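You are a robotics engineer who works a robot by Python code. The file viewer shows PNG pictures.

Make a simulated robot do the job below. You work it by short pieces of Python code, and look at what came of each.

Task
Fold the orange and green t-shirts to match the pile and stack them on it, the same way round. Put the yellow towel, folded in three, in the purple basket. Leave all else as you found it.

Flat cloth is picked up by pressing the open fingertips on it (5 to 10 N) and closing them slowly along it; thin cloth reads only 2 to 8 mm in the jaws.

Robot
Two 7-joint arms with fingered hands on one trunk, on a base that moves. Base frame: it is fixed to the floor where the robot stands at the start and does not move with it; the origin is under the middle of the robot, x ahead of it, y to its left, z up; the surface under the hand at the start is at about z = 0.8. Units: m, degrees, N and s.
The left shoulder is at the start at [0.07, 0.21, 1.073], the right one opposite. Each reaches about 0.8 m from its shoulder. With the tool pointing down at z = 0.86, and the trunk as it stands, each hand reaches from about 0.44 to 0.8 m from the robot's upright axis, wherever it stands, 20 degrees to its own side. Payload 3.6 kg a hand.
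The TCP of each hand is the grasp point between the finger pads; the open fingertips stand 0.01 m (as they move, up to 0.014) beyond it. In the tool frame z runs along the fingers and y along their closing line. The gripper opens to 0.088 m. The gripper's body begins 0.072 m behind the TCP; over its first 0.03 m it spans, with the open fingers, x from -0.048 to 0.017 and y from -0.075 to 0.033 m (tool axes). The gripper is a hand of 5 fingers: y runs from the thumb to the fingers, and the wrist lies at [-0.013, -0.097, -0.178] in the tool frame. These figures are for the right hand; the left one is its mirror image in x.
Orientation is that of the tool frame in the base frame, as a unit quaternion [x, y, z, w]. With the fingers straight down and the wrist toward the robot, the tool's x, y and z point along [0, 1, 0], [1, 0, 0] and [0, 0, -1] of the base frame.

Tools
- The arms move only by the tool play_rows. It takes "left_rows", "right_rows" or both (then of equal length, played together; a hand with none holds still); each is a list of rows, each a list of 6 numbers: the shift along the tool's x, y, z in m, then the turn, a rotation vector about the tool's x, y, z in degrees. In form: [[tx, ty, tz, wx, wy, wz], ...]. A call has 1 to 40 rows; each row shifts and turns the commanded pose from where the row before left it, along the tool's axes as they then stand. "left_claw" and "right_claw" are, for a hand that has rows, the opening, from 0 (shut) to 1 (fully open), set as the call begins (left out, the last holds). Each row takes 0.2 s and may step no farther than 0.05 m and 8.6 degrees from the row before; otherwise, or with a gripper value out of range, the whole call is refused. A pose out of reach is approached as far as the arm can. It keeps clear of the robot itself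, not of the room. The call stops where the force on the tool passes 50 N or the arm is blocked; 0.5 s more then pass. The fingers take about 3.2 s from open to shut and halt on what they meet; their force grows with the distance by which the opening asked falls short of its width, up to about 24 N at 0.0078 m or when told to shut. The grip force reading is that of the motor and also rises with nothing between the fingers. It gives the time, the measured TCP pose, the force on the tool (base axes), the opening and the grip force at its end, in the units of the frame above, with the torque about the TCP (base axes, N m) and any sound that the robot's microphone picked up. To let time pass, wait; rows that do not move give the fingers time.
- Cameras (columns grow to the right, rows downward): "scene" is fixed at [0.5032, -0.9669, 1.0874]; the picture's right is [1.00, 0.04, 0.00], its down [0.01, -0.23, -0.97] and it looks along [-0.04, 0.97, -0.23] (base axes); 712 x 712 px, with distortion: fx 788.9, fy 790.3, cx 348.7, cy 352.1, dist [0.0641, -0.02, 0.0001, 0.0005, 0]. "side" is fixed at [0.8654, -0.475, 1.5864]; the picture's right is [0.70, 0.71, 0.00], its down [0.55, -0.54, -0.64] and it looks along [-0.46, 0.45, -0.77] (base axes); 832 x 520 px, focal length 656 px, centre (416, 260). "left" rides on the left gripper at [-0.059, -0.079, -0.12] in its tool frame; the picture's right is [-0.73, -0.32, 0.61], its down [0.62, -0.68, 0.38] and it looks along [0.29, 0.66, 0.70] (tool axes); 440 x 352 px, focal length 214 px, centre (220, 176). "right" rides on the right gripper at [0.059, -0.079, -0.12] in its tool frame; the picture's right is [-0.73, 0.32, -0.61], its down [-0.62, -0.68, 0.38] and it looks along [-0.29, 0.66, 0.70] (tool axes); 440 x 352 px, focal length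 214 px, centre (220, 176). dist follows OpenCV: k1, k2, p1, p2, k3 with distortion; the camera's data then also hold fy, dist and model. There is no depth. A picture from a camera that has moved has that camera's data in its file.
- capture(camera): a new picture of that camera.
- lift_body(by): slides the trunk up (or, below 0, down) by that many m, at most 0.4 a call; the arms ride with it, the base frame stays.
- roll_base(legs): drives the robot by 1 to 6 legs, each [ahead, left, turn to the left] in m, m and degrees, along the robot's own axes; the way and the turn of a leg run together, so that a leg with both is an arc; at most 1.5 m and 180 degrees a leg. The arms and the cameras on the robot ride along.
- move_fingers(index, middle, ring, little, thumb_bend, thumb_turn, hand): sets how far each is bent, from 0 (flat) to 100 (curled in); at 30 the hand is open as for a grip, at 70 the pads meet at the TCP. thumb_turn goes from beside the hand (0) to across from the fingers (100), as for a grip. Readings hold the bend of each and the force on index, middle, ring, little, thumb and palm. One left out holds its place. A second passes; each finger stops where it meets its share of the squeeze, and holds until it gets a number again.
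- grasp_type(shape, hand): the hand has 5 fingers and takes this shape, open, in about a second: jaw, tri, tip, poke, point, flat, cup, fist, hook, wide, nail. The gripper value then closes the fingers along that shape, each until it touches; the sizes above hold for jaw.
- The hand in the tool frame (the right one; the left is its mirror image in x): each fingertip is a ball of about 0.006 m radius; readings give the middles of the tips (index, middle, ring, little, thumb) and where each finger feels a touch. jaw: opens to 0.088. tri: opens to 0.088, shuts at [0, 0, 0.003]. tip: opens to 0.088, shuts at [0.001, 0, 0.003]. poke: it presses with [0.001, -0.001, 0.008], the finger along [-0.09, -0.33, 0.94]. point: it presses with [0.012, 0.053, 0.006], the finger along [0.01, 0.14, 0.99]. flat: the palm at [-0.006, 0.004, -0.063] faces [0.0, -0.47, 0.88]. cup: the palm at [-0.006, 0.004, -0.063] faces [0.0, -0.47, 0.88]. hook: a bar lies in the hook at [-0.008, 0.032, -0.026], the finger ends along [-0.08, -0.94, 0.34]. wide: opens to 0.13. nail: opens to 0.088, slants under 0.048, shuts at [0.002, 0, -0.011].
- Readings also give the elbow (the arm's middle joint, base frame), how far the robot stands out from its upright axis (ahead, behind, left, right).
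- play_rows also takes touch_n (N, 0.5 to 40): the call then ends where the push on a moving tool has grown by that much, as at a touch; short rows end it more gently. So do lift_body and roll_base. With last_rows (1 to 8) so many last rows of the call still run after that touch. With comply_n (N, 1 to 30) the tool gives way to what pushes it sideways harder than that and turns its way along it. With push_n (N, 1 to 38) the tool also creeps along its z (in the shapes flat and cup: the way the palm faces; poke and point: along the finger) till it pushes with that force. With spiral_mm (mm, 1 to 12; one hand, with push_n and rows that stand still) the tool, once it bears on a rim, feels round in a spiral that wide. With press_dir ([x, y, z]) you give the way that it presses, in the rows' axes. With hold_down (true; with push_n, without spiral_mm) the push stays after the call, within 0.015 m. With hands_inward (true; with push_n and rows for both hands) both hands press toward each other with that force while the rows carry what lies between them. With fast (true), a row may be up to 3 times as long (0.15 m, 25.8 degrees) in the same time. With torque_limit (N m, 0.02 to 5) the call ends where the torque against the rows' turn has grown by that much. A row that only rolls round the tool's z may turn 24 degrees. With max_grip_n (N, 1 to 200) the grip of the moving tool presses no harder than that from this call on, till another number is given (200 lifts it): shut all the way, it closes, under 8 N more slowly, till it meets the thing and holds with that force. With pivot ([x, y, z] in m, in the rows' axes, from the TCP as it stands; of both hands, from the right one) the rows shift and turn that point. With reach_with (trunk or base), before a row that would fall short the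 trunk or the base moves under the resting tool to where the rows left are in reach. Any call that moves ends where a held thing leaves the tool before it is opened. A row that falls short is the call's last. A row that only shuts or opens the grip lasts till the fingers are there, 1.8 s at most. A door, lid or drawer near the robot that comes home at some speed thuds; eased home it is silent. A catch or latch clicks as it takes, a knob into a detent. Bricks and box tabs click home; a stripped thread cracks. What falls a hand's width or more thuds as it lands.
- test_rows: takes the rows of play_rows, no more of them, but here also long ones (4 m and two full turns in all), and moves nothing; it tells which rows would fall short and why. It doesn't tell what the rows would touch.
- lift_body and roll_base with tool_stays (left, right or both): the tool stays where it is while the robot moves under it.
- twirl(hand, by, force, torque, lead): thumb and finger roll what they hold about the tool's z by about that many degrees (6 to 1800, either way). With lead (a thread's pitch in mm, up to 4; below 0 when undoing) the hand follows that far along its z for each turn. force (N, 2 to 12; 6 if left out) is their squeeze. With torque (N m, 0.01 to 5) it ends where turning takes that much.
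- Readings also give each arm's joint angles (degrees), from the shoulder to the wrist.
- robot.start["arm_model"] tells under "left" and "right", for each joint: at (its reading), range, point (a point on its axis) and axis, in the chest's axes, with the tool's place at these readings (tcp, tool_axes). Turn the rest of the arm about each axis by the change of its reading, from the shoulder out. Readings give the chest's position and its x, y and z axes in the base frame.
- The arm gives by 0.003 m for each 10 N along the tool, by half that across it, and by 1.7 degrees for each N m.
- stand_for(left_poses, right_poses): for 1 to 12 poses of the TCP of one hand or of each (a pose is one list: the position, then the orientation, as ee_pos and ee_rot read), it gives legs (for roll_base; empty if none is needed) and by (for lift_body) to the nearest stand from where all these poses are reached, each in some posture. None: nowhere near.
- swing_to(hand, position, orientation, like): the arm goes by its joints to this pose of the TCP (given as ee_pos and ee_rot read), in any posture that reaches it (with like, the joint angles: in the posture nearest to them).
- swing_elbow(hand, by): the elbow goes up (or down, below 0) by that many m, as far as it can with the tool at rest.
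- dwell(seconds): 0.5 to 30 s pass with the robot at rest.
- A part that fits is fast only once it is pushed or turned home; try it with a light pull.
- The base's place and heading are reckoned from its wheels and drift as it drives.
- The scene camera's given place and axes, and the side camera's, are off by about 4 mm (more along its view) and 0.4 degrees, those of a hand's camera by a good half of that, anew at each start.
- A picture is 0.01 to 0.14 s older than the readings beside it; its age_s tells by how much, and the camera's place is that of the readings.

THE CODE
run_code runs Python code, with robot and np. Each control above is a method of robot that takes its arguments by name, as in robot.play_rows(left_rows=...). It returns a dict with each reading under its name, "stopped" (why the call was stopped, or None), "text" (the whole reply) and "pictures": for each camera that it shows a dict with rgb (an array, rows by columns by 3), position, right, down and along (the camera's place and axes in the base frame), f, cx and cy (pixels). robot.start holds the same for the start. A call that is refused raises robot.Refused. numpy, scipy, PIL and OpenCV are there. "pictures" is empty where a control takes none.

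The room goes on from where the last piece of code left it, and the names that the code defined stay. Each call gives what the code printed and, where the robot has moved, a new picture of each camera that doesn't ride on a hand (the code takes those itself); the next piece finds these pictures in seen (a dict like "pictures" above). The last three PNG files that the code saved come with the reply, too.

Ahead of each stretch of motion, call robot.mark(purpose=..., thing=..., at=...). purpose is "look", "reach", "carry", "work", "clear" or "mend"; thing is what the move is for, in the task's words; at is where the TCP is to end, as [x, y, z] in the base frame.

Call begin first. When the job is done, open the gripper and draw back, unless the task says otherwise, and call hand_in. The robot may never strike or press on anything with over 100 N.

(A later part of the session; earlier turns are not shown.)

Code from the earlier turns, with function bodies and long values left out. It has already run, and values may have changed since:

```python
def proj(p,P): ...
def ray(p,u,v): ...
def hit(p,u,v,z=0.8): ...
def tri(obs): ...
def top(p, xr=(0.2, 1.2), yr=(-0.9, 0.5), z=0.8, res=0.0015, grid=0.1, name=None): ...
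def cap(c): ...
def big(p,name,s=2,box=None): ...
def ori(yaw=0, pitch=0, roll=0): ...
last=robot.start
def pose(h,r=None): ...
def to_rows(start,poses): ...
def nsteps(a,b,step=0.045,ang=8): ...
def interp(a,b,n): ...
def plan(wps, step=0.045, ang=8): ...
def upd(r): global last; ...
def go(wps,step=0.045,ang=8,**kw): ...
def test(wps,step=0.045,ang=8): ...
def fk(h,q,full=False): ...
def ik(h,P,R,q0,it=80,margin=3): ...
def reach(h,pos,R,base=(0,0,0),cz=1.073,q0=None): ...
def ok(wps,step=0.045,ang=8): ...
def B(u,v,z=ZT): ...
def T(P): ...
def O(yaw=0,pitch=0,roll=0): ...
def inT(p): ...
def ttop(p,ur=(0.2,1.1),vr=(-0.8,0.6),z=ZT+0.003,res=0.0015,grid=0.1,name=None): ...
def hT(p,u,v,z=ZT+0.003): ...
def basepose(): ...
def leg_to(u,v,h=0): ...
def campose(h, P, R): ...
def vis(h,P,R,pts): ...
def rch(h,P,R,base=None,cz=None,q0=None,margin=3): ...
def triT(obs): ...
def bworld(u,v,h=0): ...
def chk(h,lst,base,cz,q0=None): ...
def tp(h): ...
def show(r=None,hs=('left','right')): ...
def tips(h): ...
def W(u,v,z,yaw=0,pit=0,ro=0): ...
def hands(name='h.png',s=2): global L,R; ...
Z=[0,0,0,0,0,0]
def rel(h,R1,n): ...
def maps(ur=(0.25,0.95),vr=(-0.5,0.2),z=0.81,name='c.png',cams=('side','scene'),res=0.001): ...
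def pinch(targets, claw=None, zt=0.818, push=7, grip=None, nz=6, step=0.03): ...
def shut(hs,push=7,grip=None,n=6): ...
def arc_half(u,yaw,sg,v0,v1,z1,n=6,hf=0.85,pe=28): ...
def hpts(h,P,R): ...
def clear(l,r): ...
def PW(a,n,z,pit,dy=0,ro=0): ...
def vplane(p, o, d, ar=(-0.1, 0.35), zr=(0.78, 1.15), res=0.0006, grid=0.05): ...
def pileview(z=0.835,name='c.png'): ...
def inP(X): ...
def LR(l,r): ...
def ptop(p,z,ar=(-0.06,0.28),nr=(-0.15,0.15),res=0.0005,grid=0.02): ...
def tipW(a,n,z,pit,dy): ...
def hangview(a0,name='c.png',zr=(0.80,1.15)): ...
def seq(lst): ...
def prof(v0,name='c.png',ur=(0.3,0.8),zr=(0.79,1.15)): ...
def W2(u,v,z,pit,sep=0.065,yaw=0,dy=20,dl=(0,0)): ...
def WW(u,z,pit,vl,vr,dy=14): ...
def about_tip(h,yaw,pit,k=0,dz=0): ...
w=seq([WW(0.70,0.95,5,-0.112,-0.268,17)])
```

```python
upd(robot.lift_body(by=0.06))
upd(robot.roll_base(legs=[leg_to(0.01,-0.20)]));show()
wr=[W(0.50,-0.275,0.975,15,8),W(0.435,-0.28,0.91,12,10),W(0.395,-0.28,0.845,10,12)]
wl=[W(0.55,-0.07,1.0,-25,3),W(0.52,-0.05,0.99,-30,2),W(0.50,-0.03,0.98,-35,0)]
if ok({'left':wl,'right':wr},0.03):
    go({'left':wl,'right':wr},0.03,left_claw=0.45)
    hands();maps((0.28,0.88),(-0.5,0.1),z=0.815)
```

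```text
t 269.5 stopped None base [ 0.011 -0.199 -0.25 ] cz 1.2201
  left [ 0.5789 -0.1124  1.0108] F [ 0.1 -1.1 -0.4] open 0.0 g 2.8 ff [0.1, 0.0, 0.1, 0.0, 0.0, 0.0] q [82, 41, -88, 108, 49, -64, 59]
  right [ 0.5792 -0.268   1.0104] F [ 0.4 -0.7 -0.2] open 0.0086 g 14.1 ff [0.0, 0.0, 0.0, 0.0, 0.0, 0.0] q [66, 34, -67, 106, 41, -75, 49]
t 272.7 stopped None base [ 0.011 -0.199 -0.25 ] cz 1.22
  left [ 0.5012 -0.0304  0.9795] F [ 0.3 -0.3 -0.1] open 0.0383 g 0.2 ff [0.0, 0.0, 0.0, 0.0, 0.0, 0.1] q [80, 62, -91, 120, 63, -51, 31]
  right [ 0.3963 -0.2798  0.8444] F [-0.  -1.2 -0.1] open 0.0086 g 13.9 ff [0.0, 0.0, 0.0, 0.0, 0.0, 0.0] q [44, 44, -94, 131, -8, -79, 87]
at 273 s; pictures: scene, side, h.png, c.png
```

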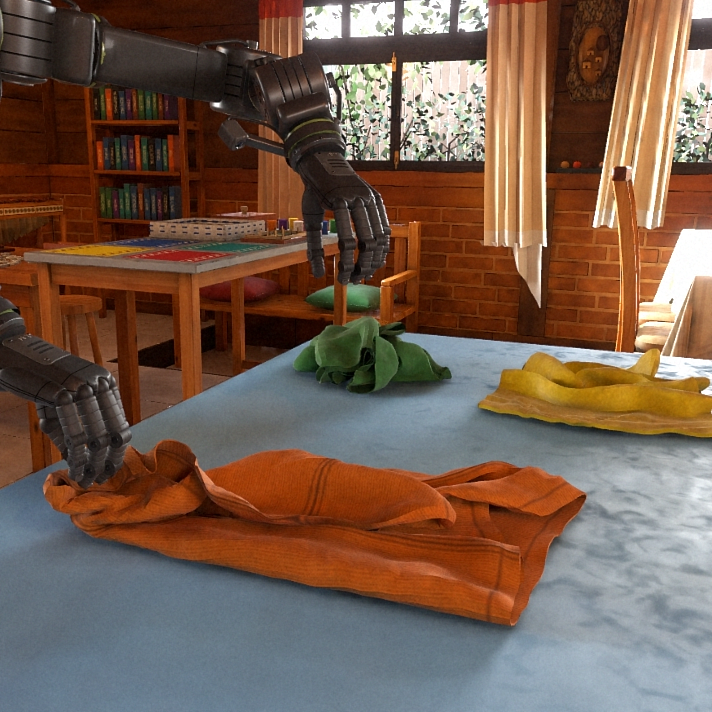

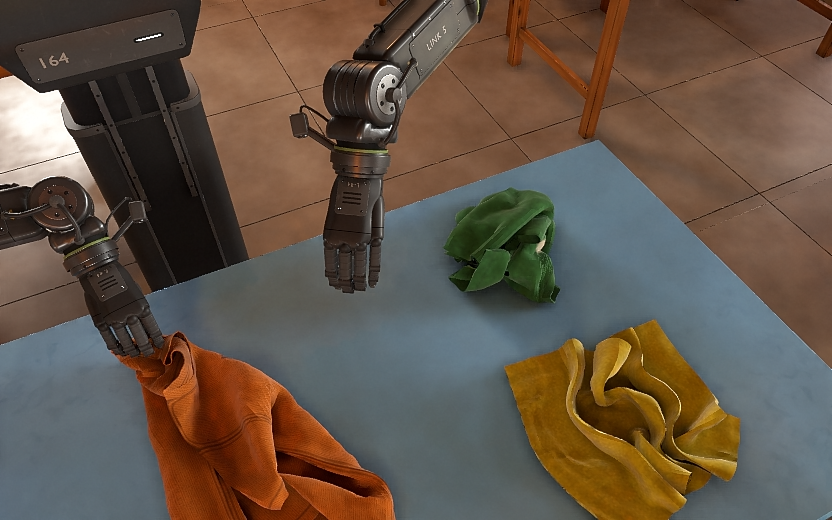

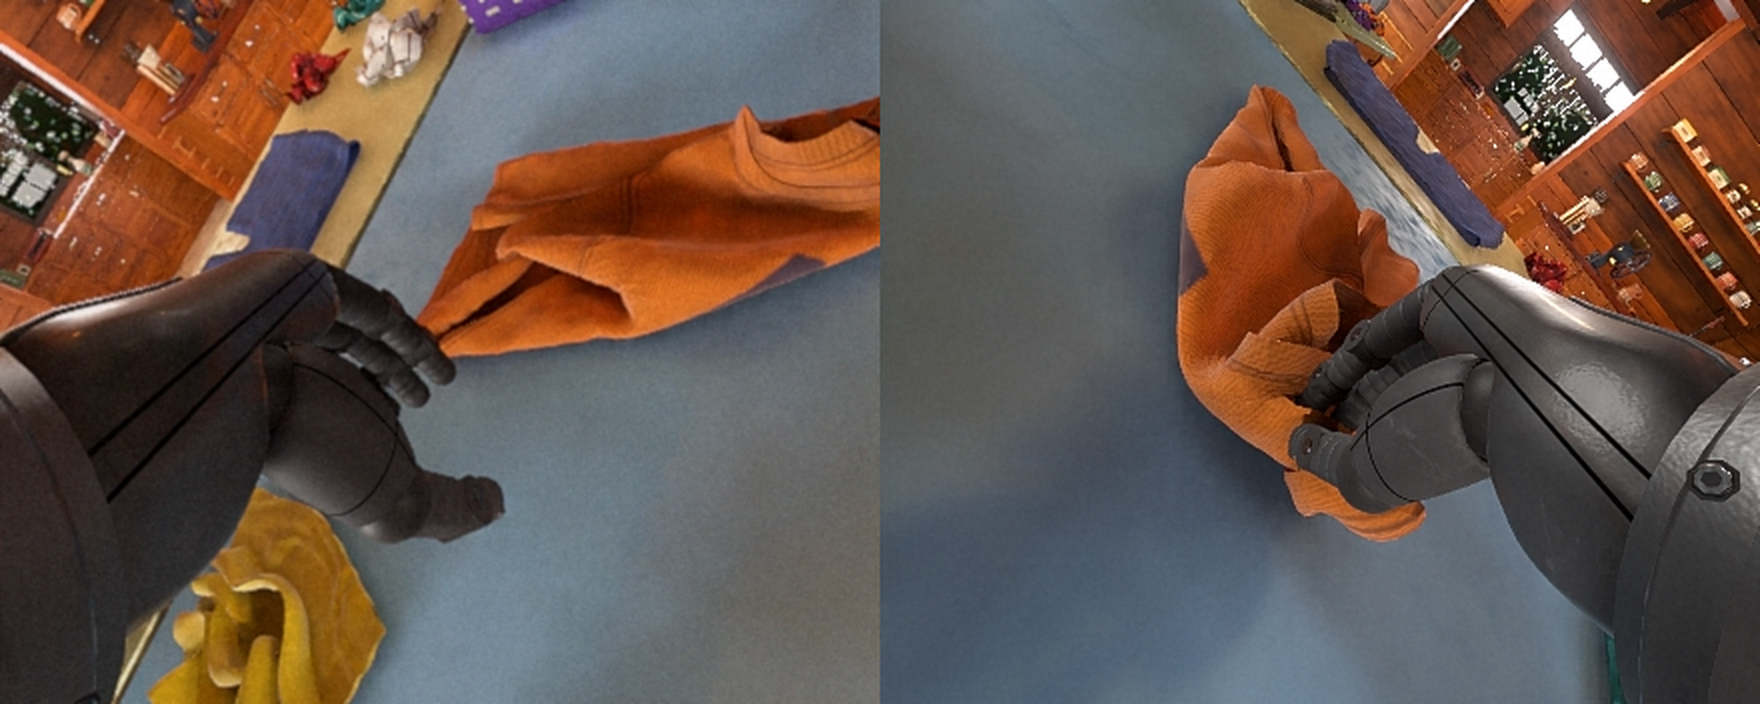

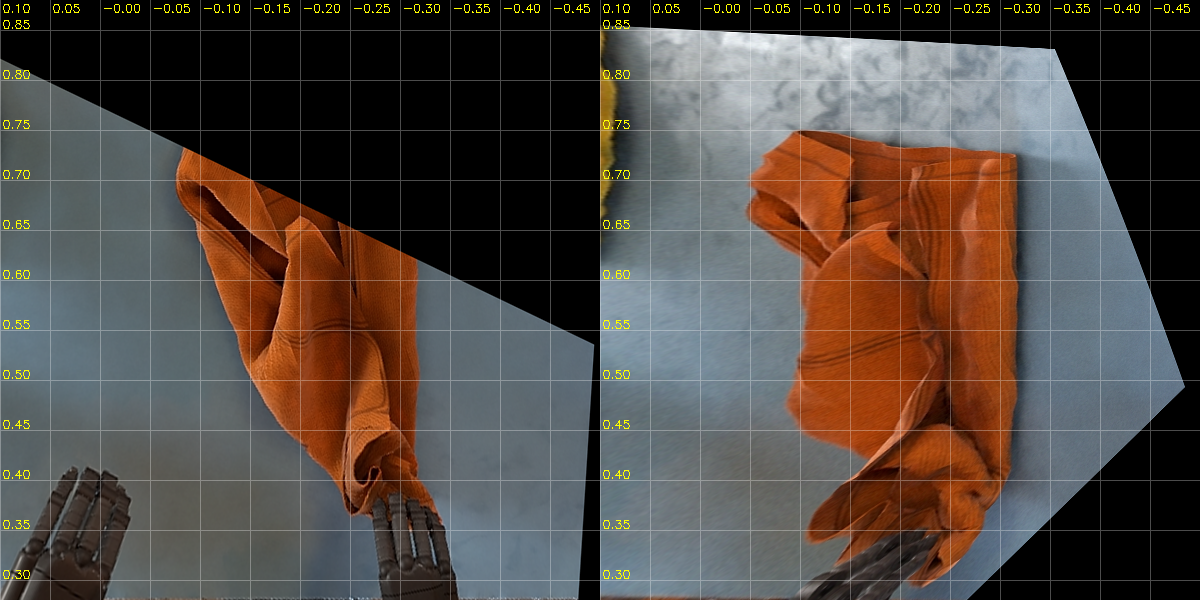

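```python
show()
print(tp('left'),tp('right'))
import inspect
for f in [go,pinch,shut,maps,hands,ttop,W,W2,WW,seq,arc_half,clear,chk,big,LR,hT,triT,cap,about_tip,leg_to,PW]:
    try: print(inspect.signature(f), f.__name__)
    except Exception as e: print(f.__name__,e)
maps((0.27,0.95),(-0.5,0.5),0.81)
hands()
```

```text
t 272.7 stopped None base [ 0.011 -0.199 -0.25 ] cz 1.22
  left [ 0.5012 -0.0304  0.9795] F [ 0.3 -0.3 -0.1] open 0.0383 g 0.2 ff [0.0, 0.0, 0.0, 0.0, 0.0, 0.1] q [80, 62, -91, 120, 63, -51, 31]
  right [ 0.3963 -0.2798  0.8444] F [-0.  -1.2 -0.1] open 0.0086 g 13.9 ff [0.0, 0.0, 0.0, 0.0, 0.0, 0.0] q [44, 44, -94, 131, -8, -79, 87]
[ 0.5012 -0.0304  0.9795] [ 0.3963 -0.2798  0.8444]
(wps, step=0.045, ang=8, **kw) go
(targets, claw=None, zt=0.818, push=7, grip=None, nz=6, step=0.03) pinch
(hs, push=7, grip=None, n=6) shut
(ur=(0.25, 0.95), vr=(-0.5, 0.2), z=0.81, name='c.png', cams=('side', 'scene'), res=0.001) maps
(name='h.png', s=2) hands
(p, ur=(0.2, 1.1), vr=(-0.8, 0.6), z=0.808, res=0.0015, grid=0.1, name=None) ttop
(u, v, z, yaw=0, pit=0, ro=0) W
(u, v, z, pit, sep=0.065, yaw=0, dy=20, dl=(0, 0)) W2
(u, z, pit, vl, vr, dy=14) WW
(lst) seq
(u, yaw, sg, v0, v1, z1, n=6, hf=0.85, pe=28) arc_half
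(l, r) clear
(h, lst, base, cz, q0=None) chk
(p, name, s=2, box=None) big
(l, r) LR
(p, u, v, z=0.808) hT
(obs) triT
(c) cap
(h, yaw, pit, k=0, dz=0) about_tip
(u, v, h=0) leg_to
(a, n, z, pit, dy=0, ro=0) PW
at 273 s; pictures: c.png, h.png
```

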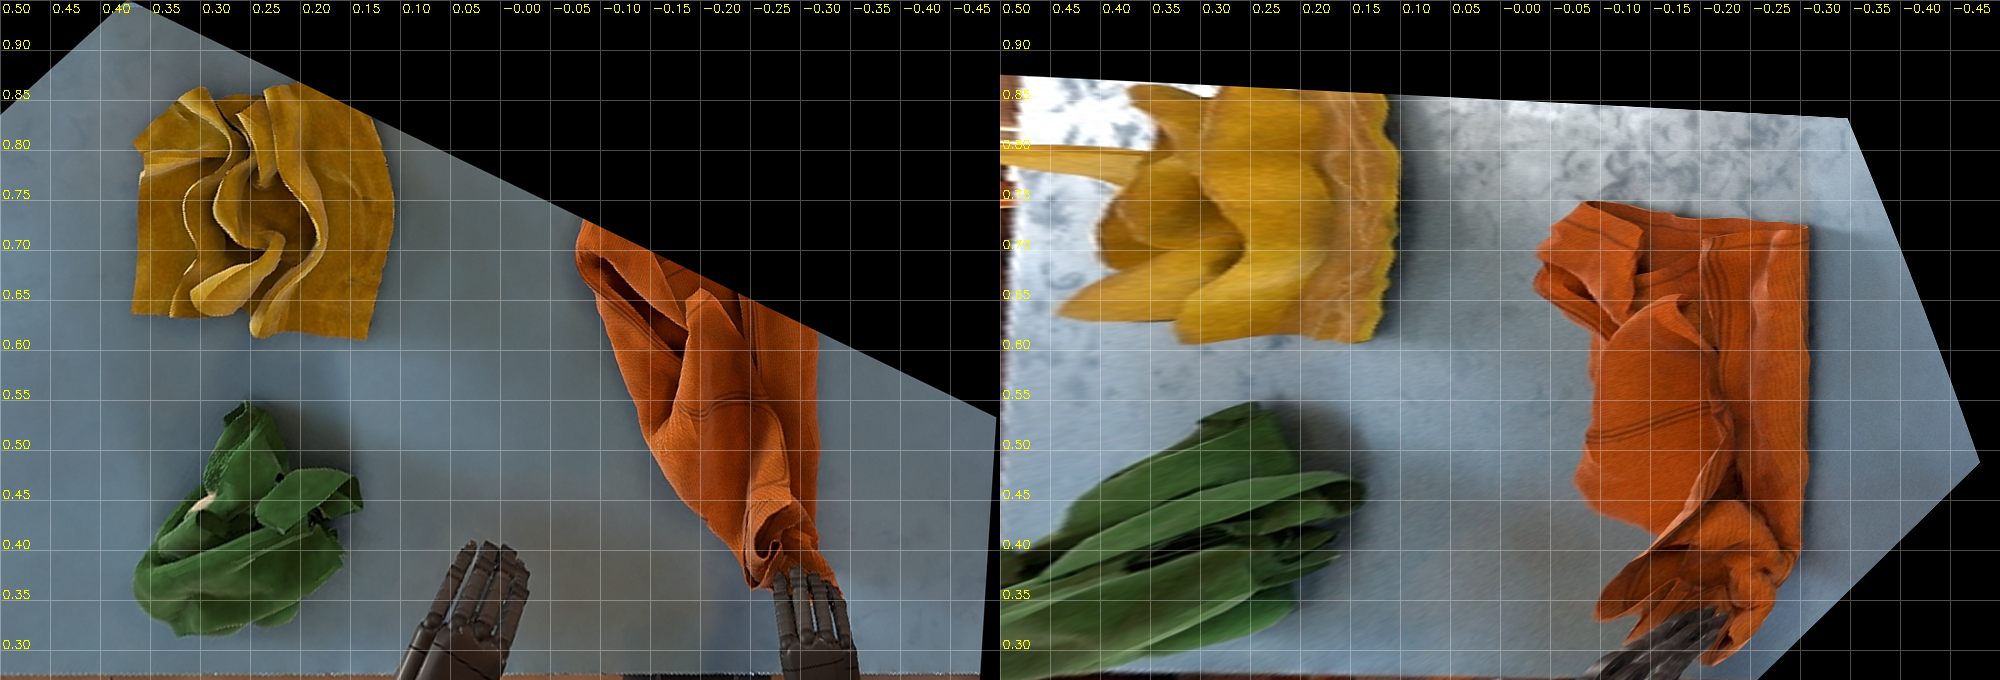

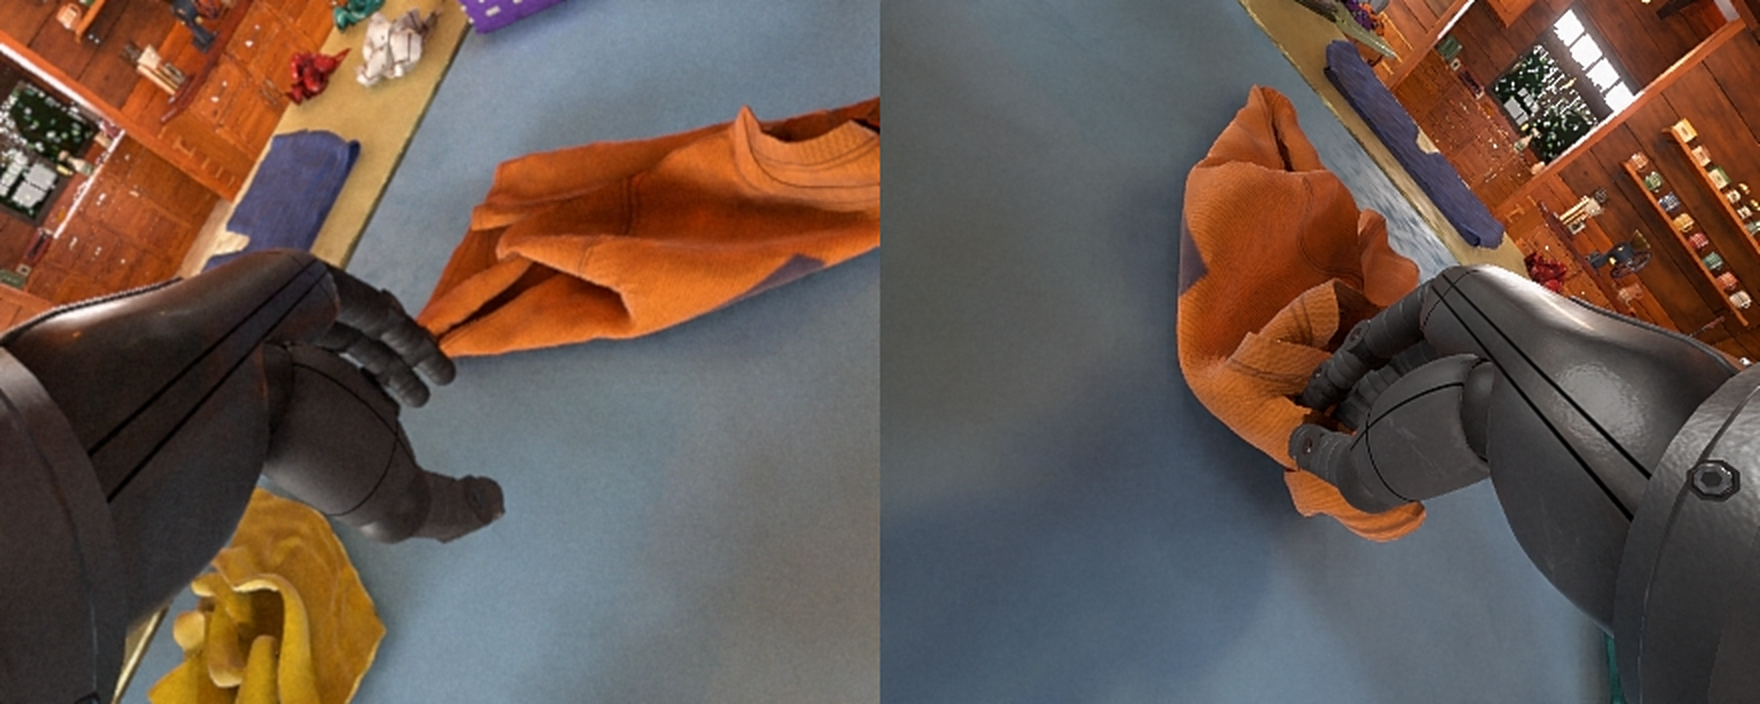

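```python
S=cap('side');C=cap('scene')
big(S,'a.png',3,(0,200,460,520))
big(C,'b.png',2,(0,150,712,712))
```

```text
at 273 s; pictures: a.png, b.png
```

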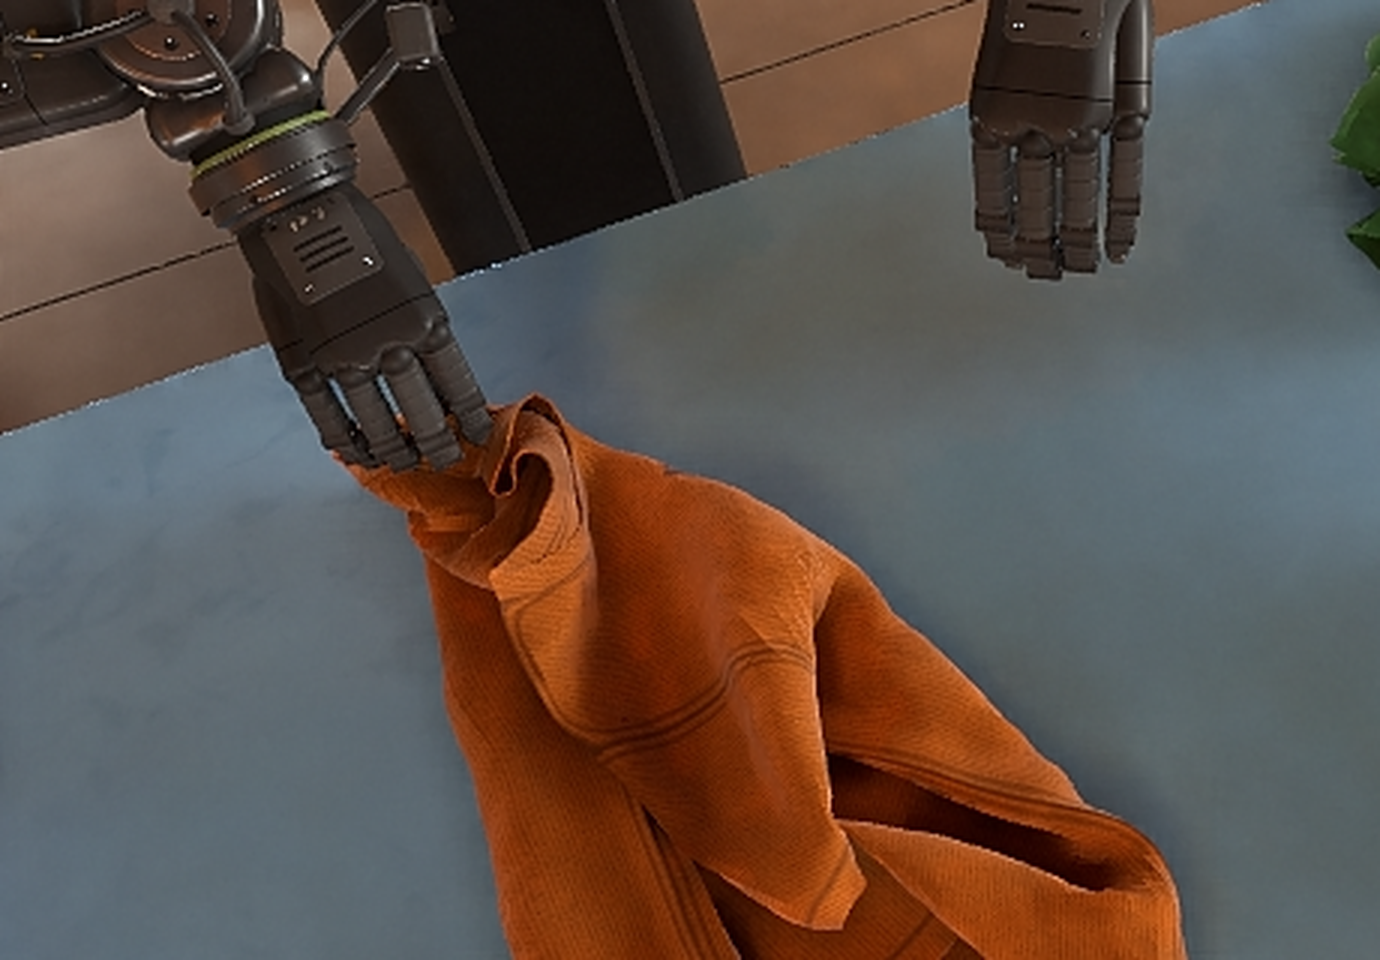

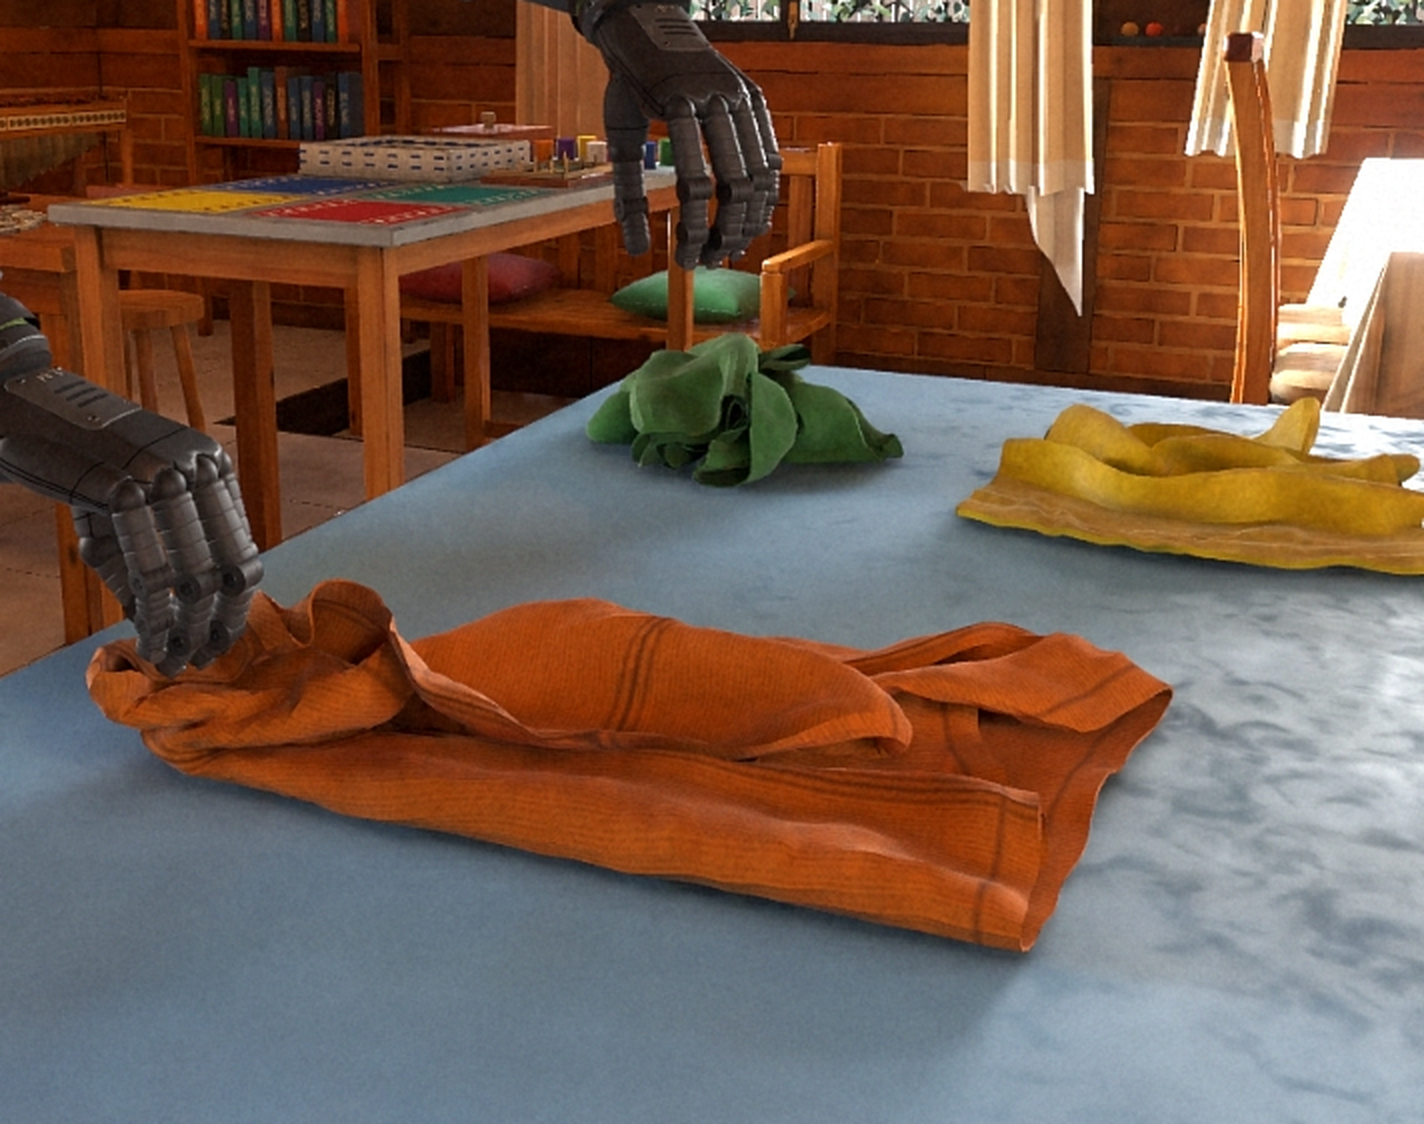

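```python
def SC(s,c,so=(0,200,3),co=(0,150,2)):
    return triT([(S,s[0]/so[2]+so[0],s[1]/so[2]+so[1]),(C,c[0]/co[2]+co[0],c[1]/co[2]+co[1])])
for n,s,c in [('neck',(490,572),(392,630)),('armhole top',(603,757),(603,742)),('sleevetip',(843,930),(910,748)),('armhole ridge',(755,655),(660,620)),('collar top',(535,397),(335,582)),('shoulder mid',(545,685),(490,705)),('ridge',(830,560),(570,600))]:
    print(n,SC(s,c))
print(tips('right'))
```

```text
neck (array([ 0.4864, -0.281 ,  0.8703]), array([0.0016, 0.0016]))
armhole top (array([ 0.5631, -0.2634,  0.8309]), array([0.0016, 0.0016]))
sleevetip (array([ 0.6641, -0.1984,  0.8166]), array([0.0025, 0.0025]))
armhole ridge (array([ 0.5582, -0.1949,  0.8528]), array([0.002, 0.002]))
collar top (array([ 0.4257, -0.2416,  0.8746]), array([0.009, 0.009]))
shoulder mid (array([ 0.5263, -0.2764,  0.8436]), array([0.0043, 0.0043]))
ridge (array([ 0.5084, -0.1558,  0.8357]), array([0.0121, 0.0121]))
[[ 0.4055 -0.2726  0.8431]
 [ 0.408  -0.2884  0.8441]
 [ 0.4051 -0.3025  0.8458]
 [ 0.4067 -0.314   0.8558]
 [ 0.392  -0.2794  0.8435]]
at 273 s; pictures: none, as the robot has not moved
```

```python
for yaw in (-50,-60,-70):
    p=W(0.545,-0.238,0.828,yaw,0)
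    print(yaw,clear(p,pose('right')),ok({'left':[W(0.545,-0.245,0.90,yaw,0),p]}))
print(last['left_fingertips'])
```

```text
-50 0.045 True
-60 0.059 True
-70 0.075 True
[[-0.0045, 0.0256, 0.0031], [0.01, 0.0261, 0.0043], [0.0231, 0.0257, -0.0003], [0.0358, 0.0281, -0.0102], [0.0007, -0.0277, 0.0032]]
at 273 s; pictures: scene, side
```

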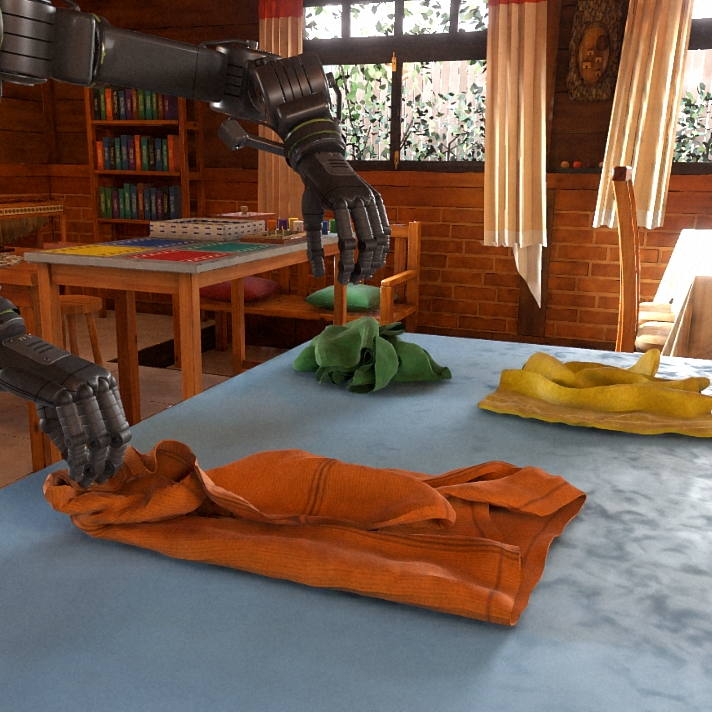

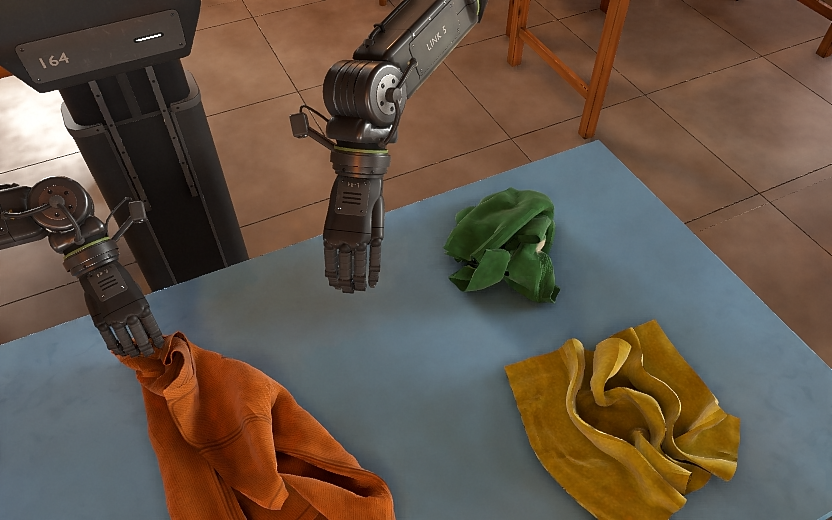

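```python
robot.mark(purpose='mend',thing='orange t-shirt, left shoulder',at=list(B(0.535,-0.243,0.833)))
w={'left':[W(0.53,-0.20,0.93,-62,-8),W(0.537,-0.247,0.875,-70,-10),W(0.537,-0.247,0.833,-70,-10)]}
if ok(w): go(w,0.035,left_claw=0.9)
print(tips('left'))
S=cap('side');C=cap('scene')
big(S,'a.png',3,(0,200,460,520))
big(C,'b.png',2,(0,250,712,712))
```

```text
t 275.9 stopped None base [ 0.011 -0.199 -0.25 ] cz 1.2198
  left [ 0.5358 -0.2466  0.8314] F [-1.1  0.4 -0.7] open 0.081 g 0.1 ff [0.1, 0.0, 0.0, 0.1, 0.0, 0.1] q [70, 13, -96, 72, 80, -47, -10]
[[ 0.5455 -0.2877  0.8199]
 [ 0.5596 -0.2841  0.8198]
 [ 0.5729 -0.2813  0.8229]
 [ 0.5854 -0.2775  0.8373]
 [ 0.5198 -0.2035  0.8364]]
at 276 s; pictures: scene, side, a.png, b.png
```

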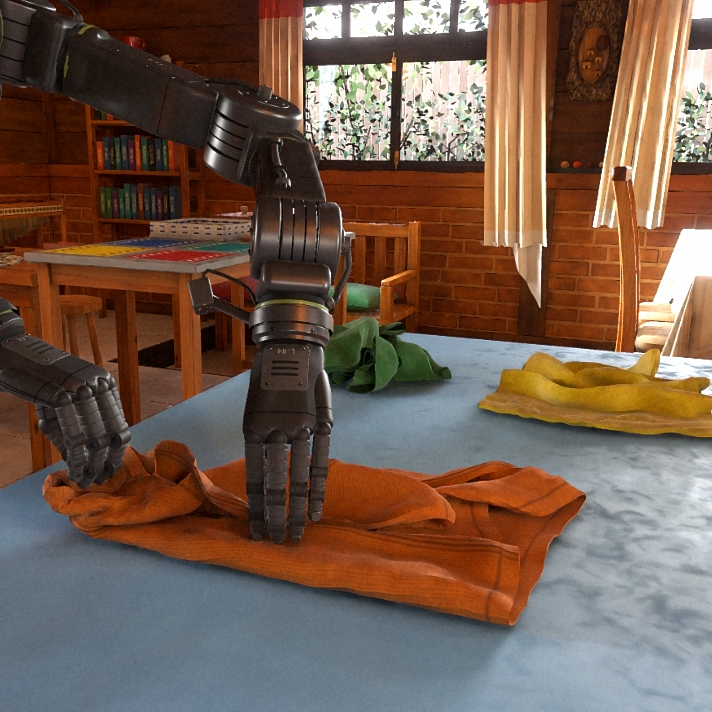

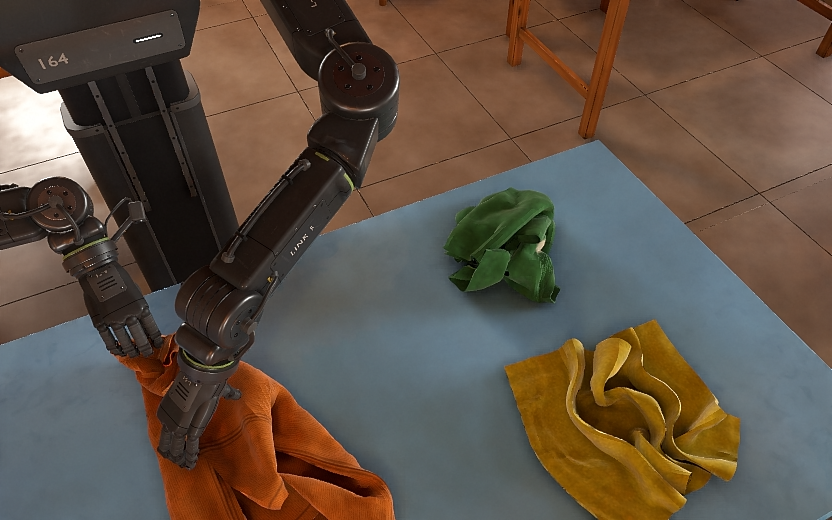

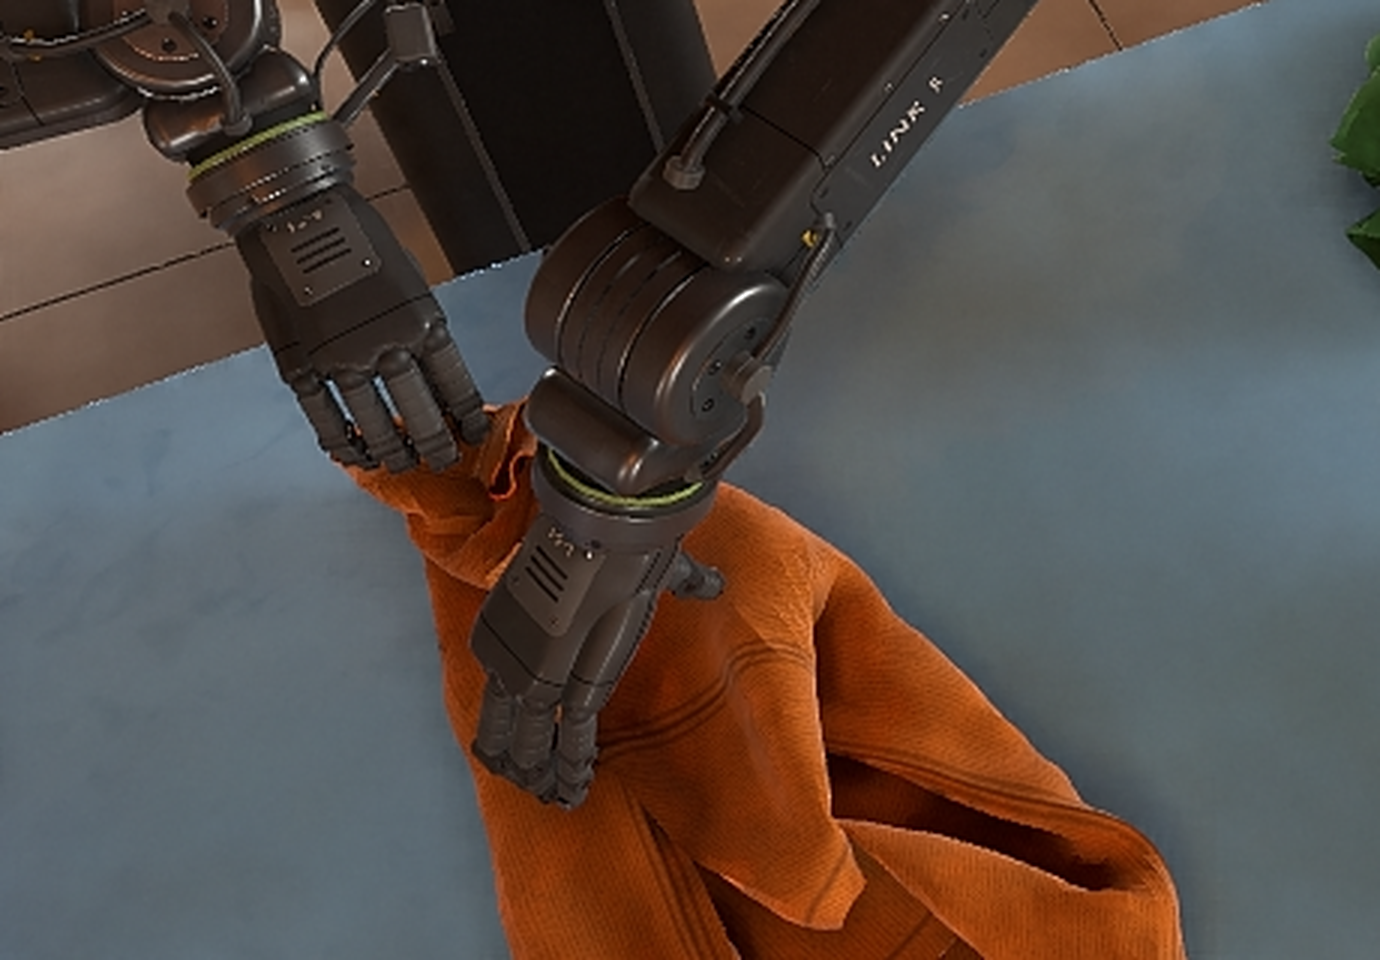

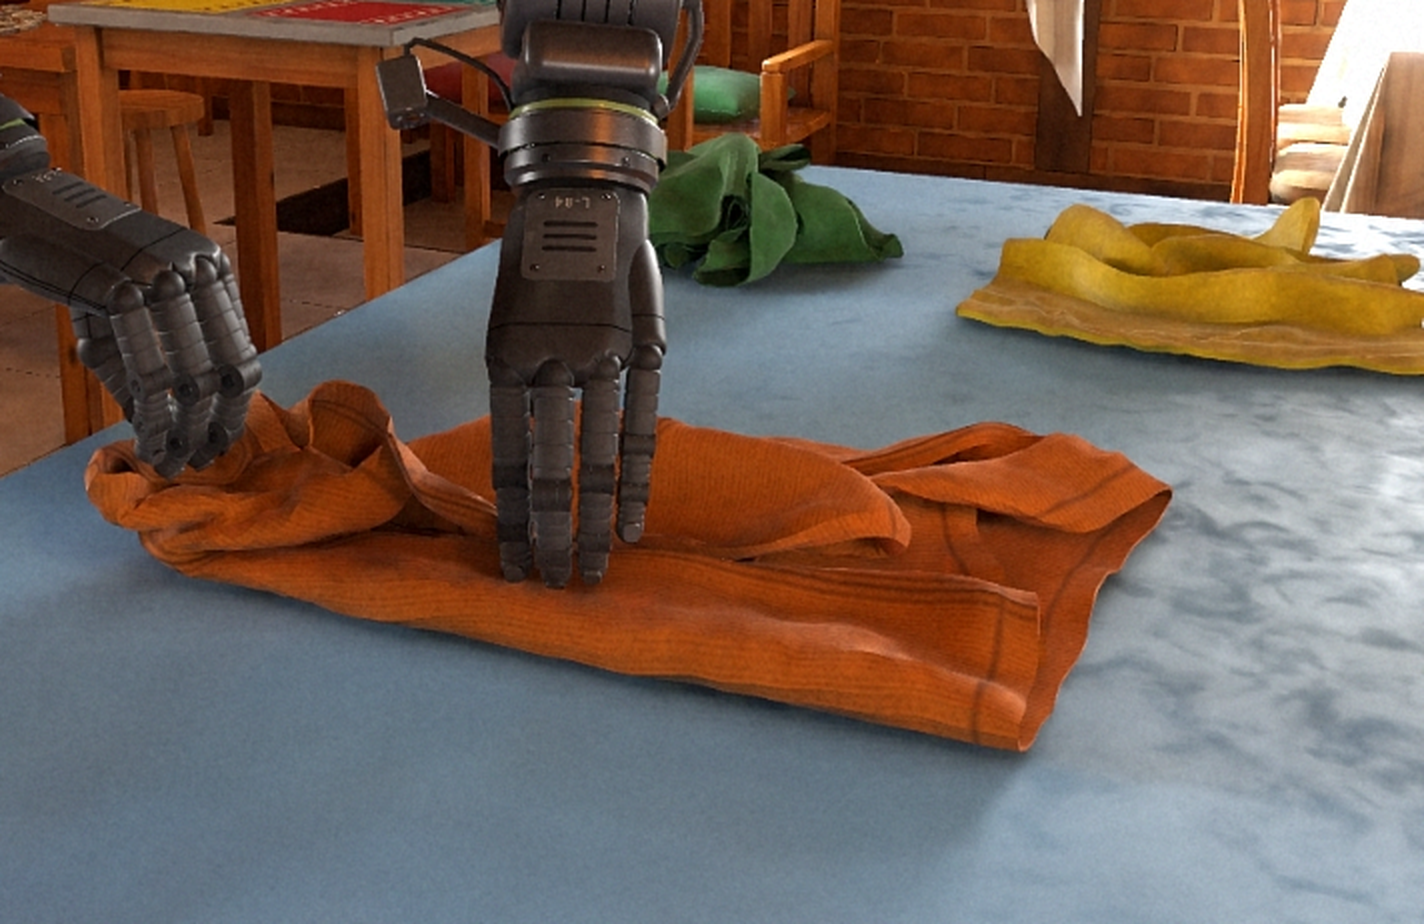

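```python
def glide(wps,n,**kw):
    # straight move to one pose per hand in n rows
    rows={h+'_rows':to_rows(pose(h),interp(pose(h),wps[h],n)) for h in wps}
    r=upd(robot.play_rows(**rows,**kw));show(r,tuple(wps));return r
glide({'left':W(0.535,-0.242,0.826,-70,-8)},14,left_claw=0,max_grip_n=14)
print(tips('left'))
S=cap('side');C=cap('scene')
big(S,'a.png',3,(0,200,460,520))
big(C,'b.png',2,(0,250,712,712))
hands()
```

```text
t 279.3 stopped None base [ 0.011 -0.199 -0.25 ] cz 1.2198
  left [ 0.5359 -0.2408  0.827 ] F [-0.5  0.3  0.3] open 0.0176 g 0.1 ff [0.0, 0.0, 0.1, 0.1, 0.0, 0.1] q [69, 15, -96, 73, 79, -45, -12]
[[ 0.5467 -0.2867  0.8175]
 [ 0.5447 -0.2366  0.8225]
 [ 0.5571 -0.232   0.8257]
 [ 0.5697 -0.2313  0.8375]
 [ 0.5314 -0.2317  0.8254]]
at 280 s; pictures: scene, side, a.png, b.png, h.png
```

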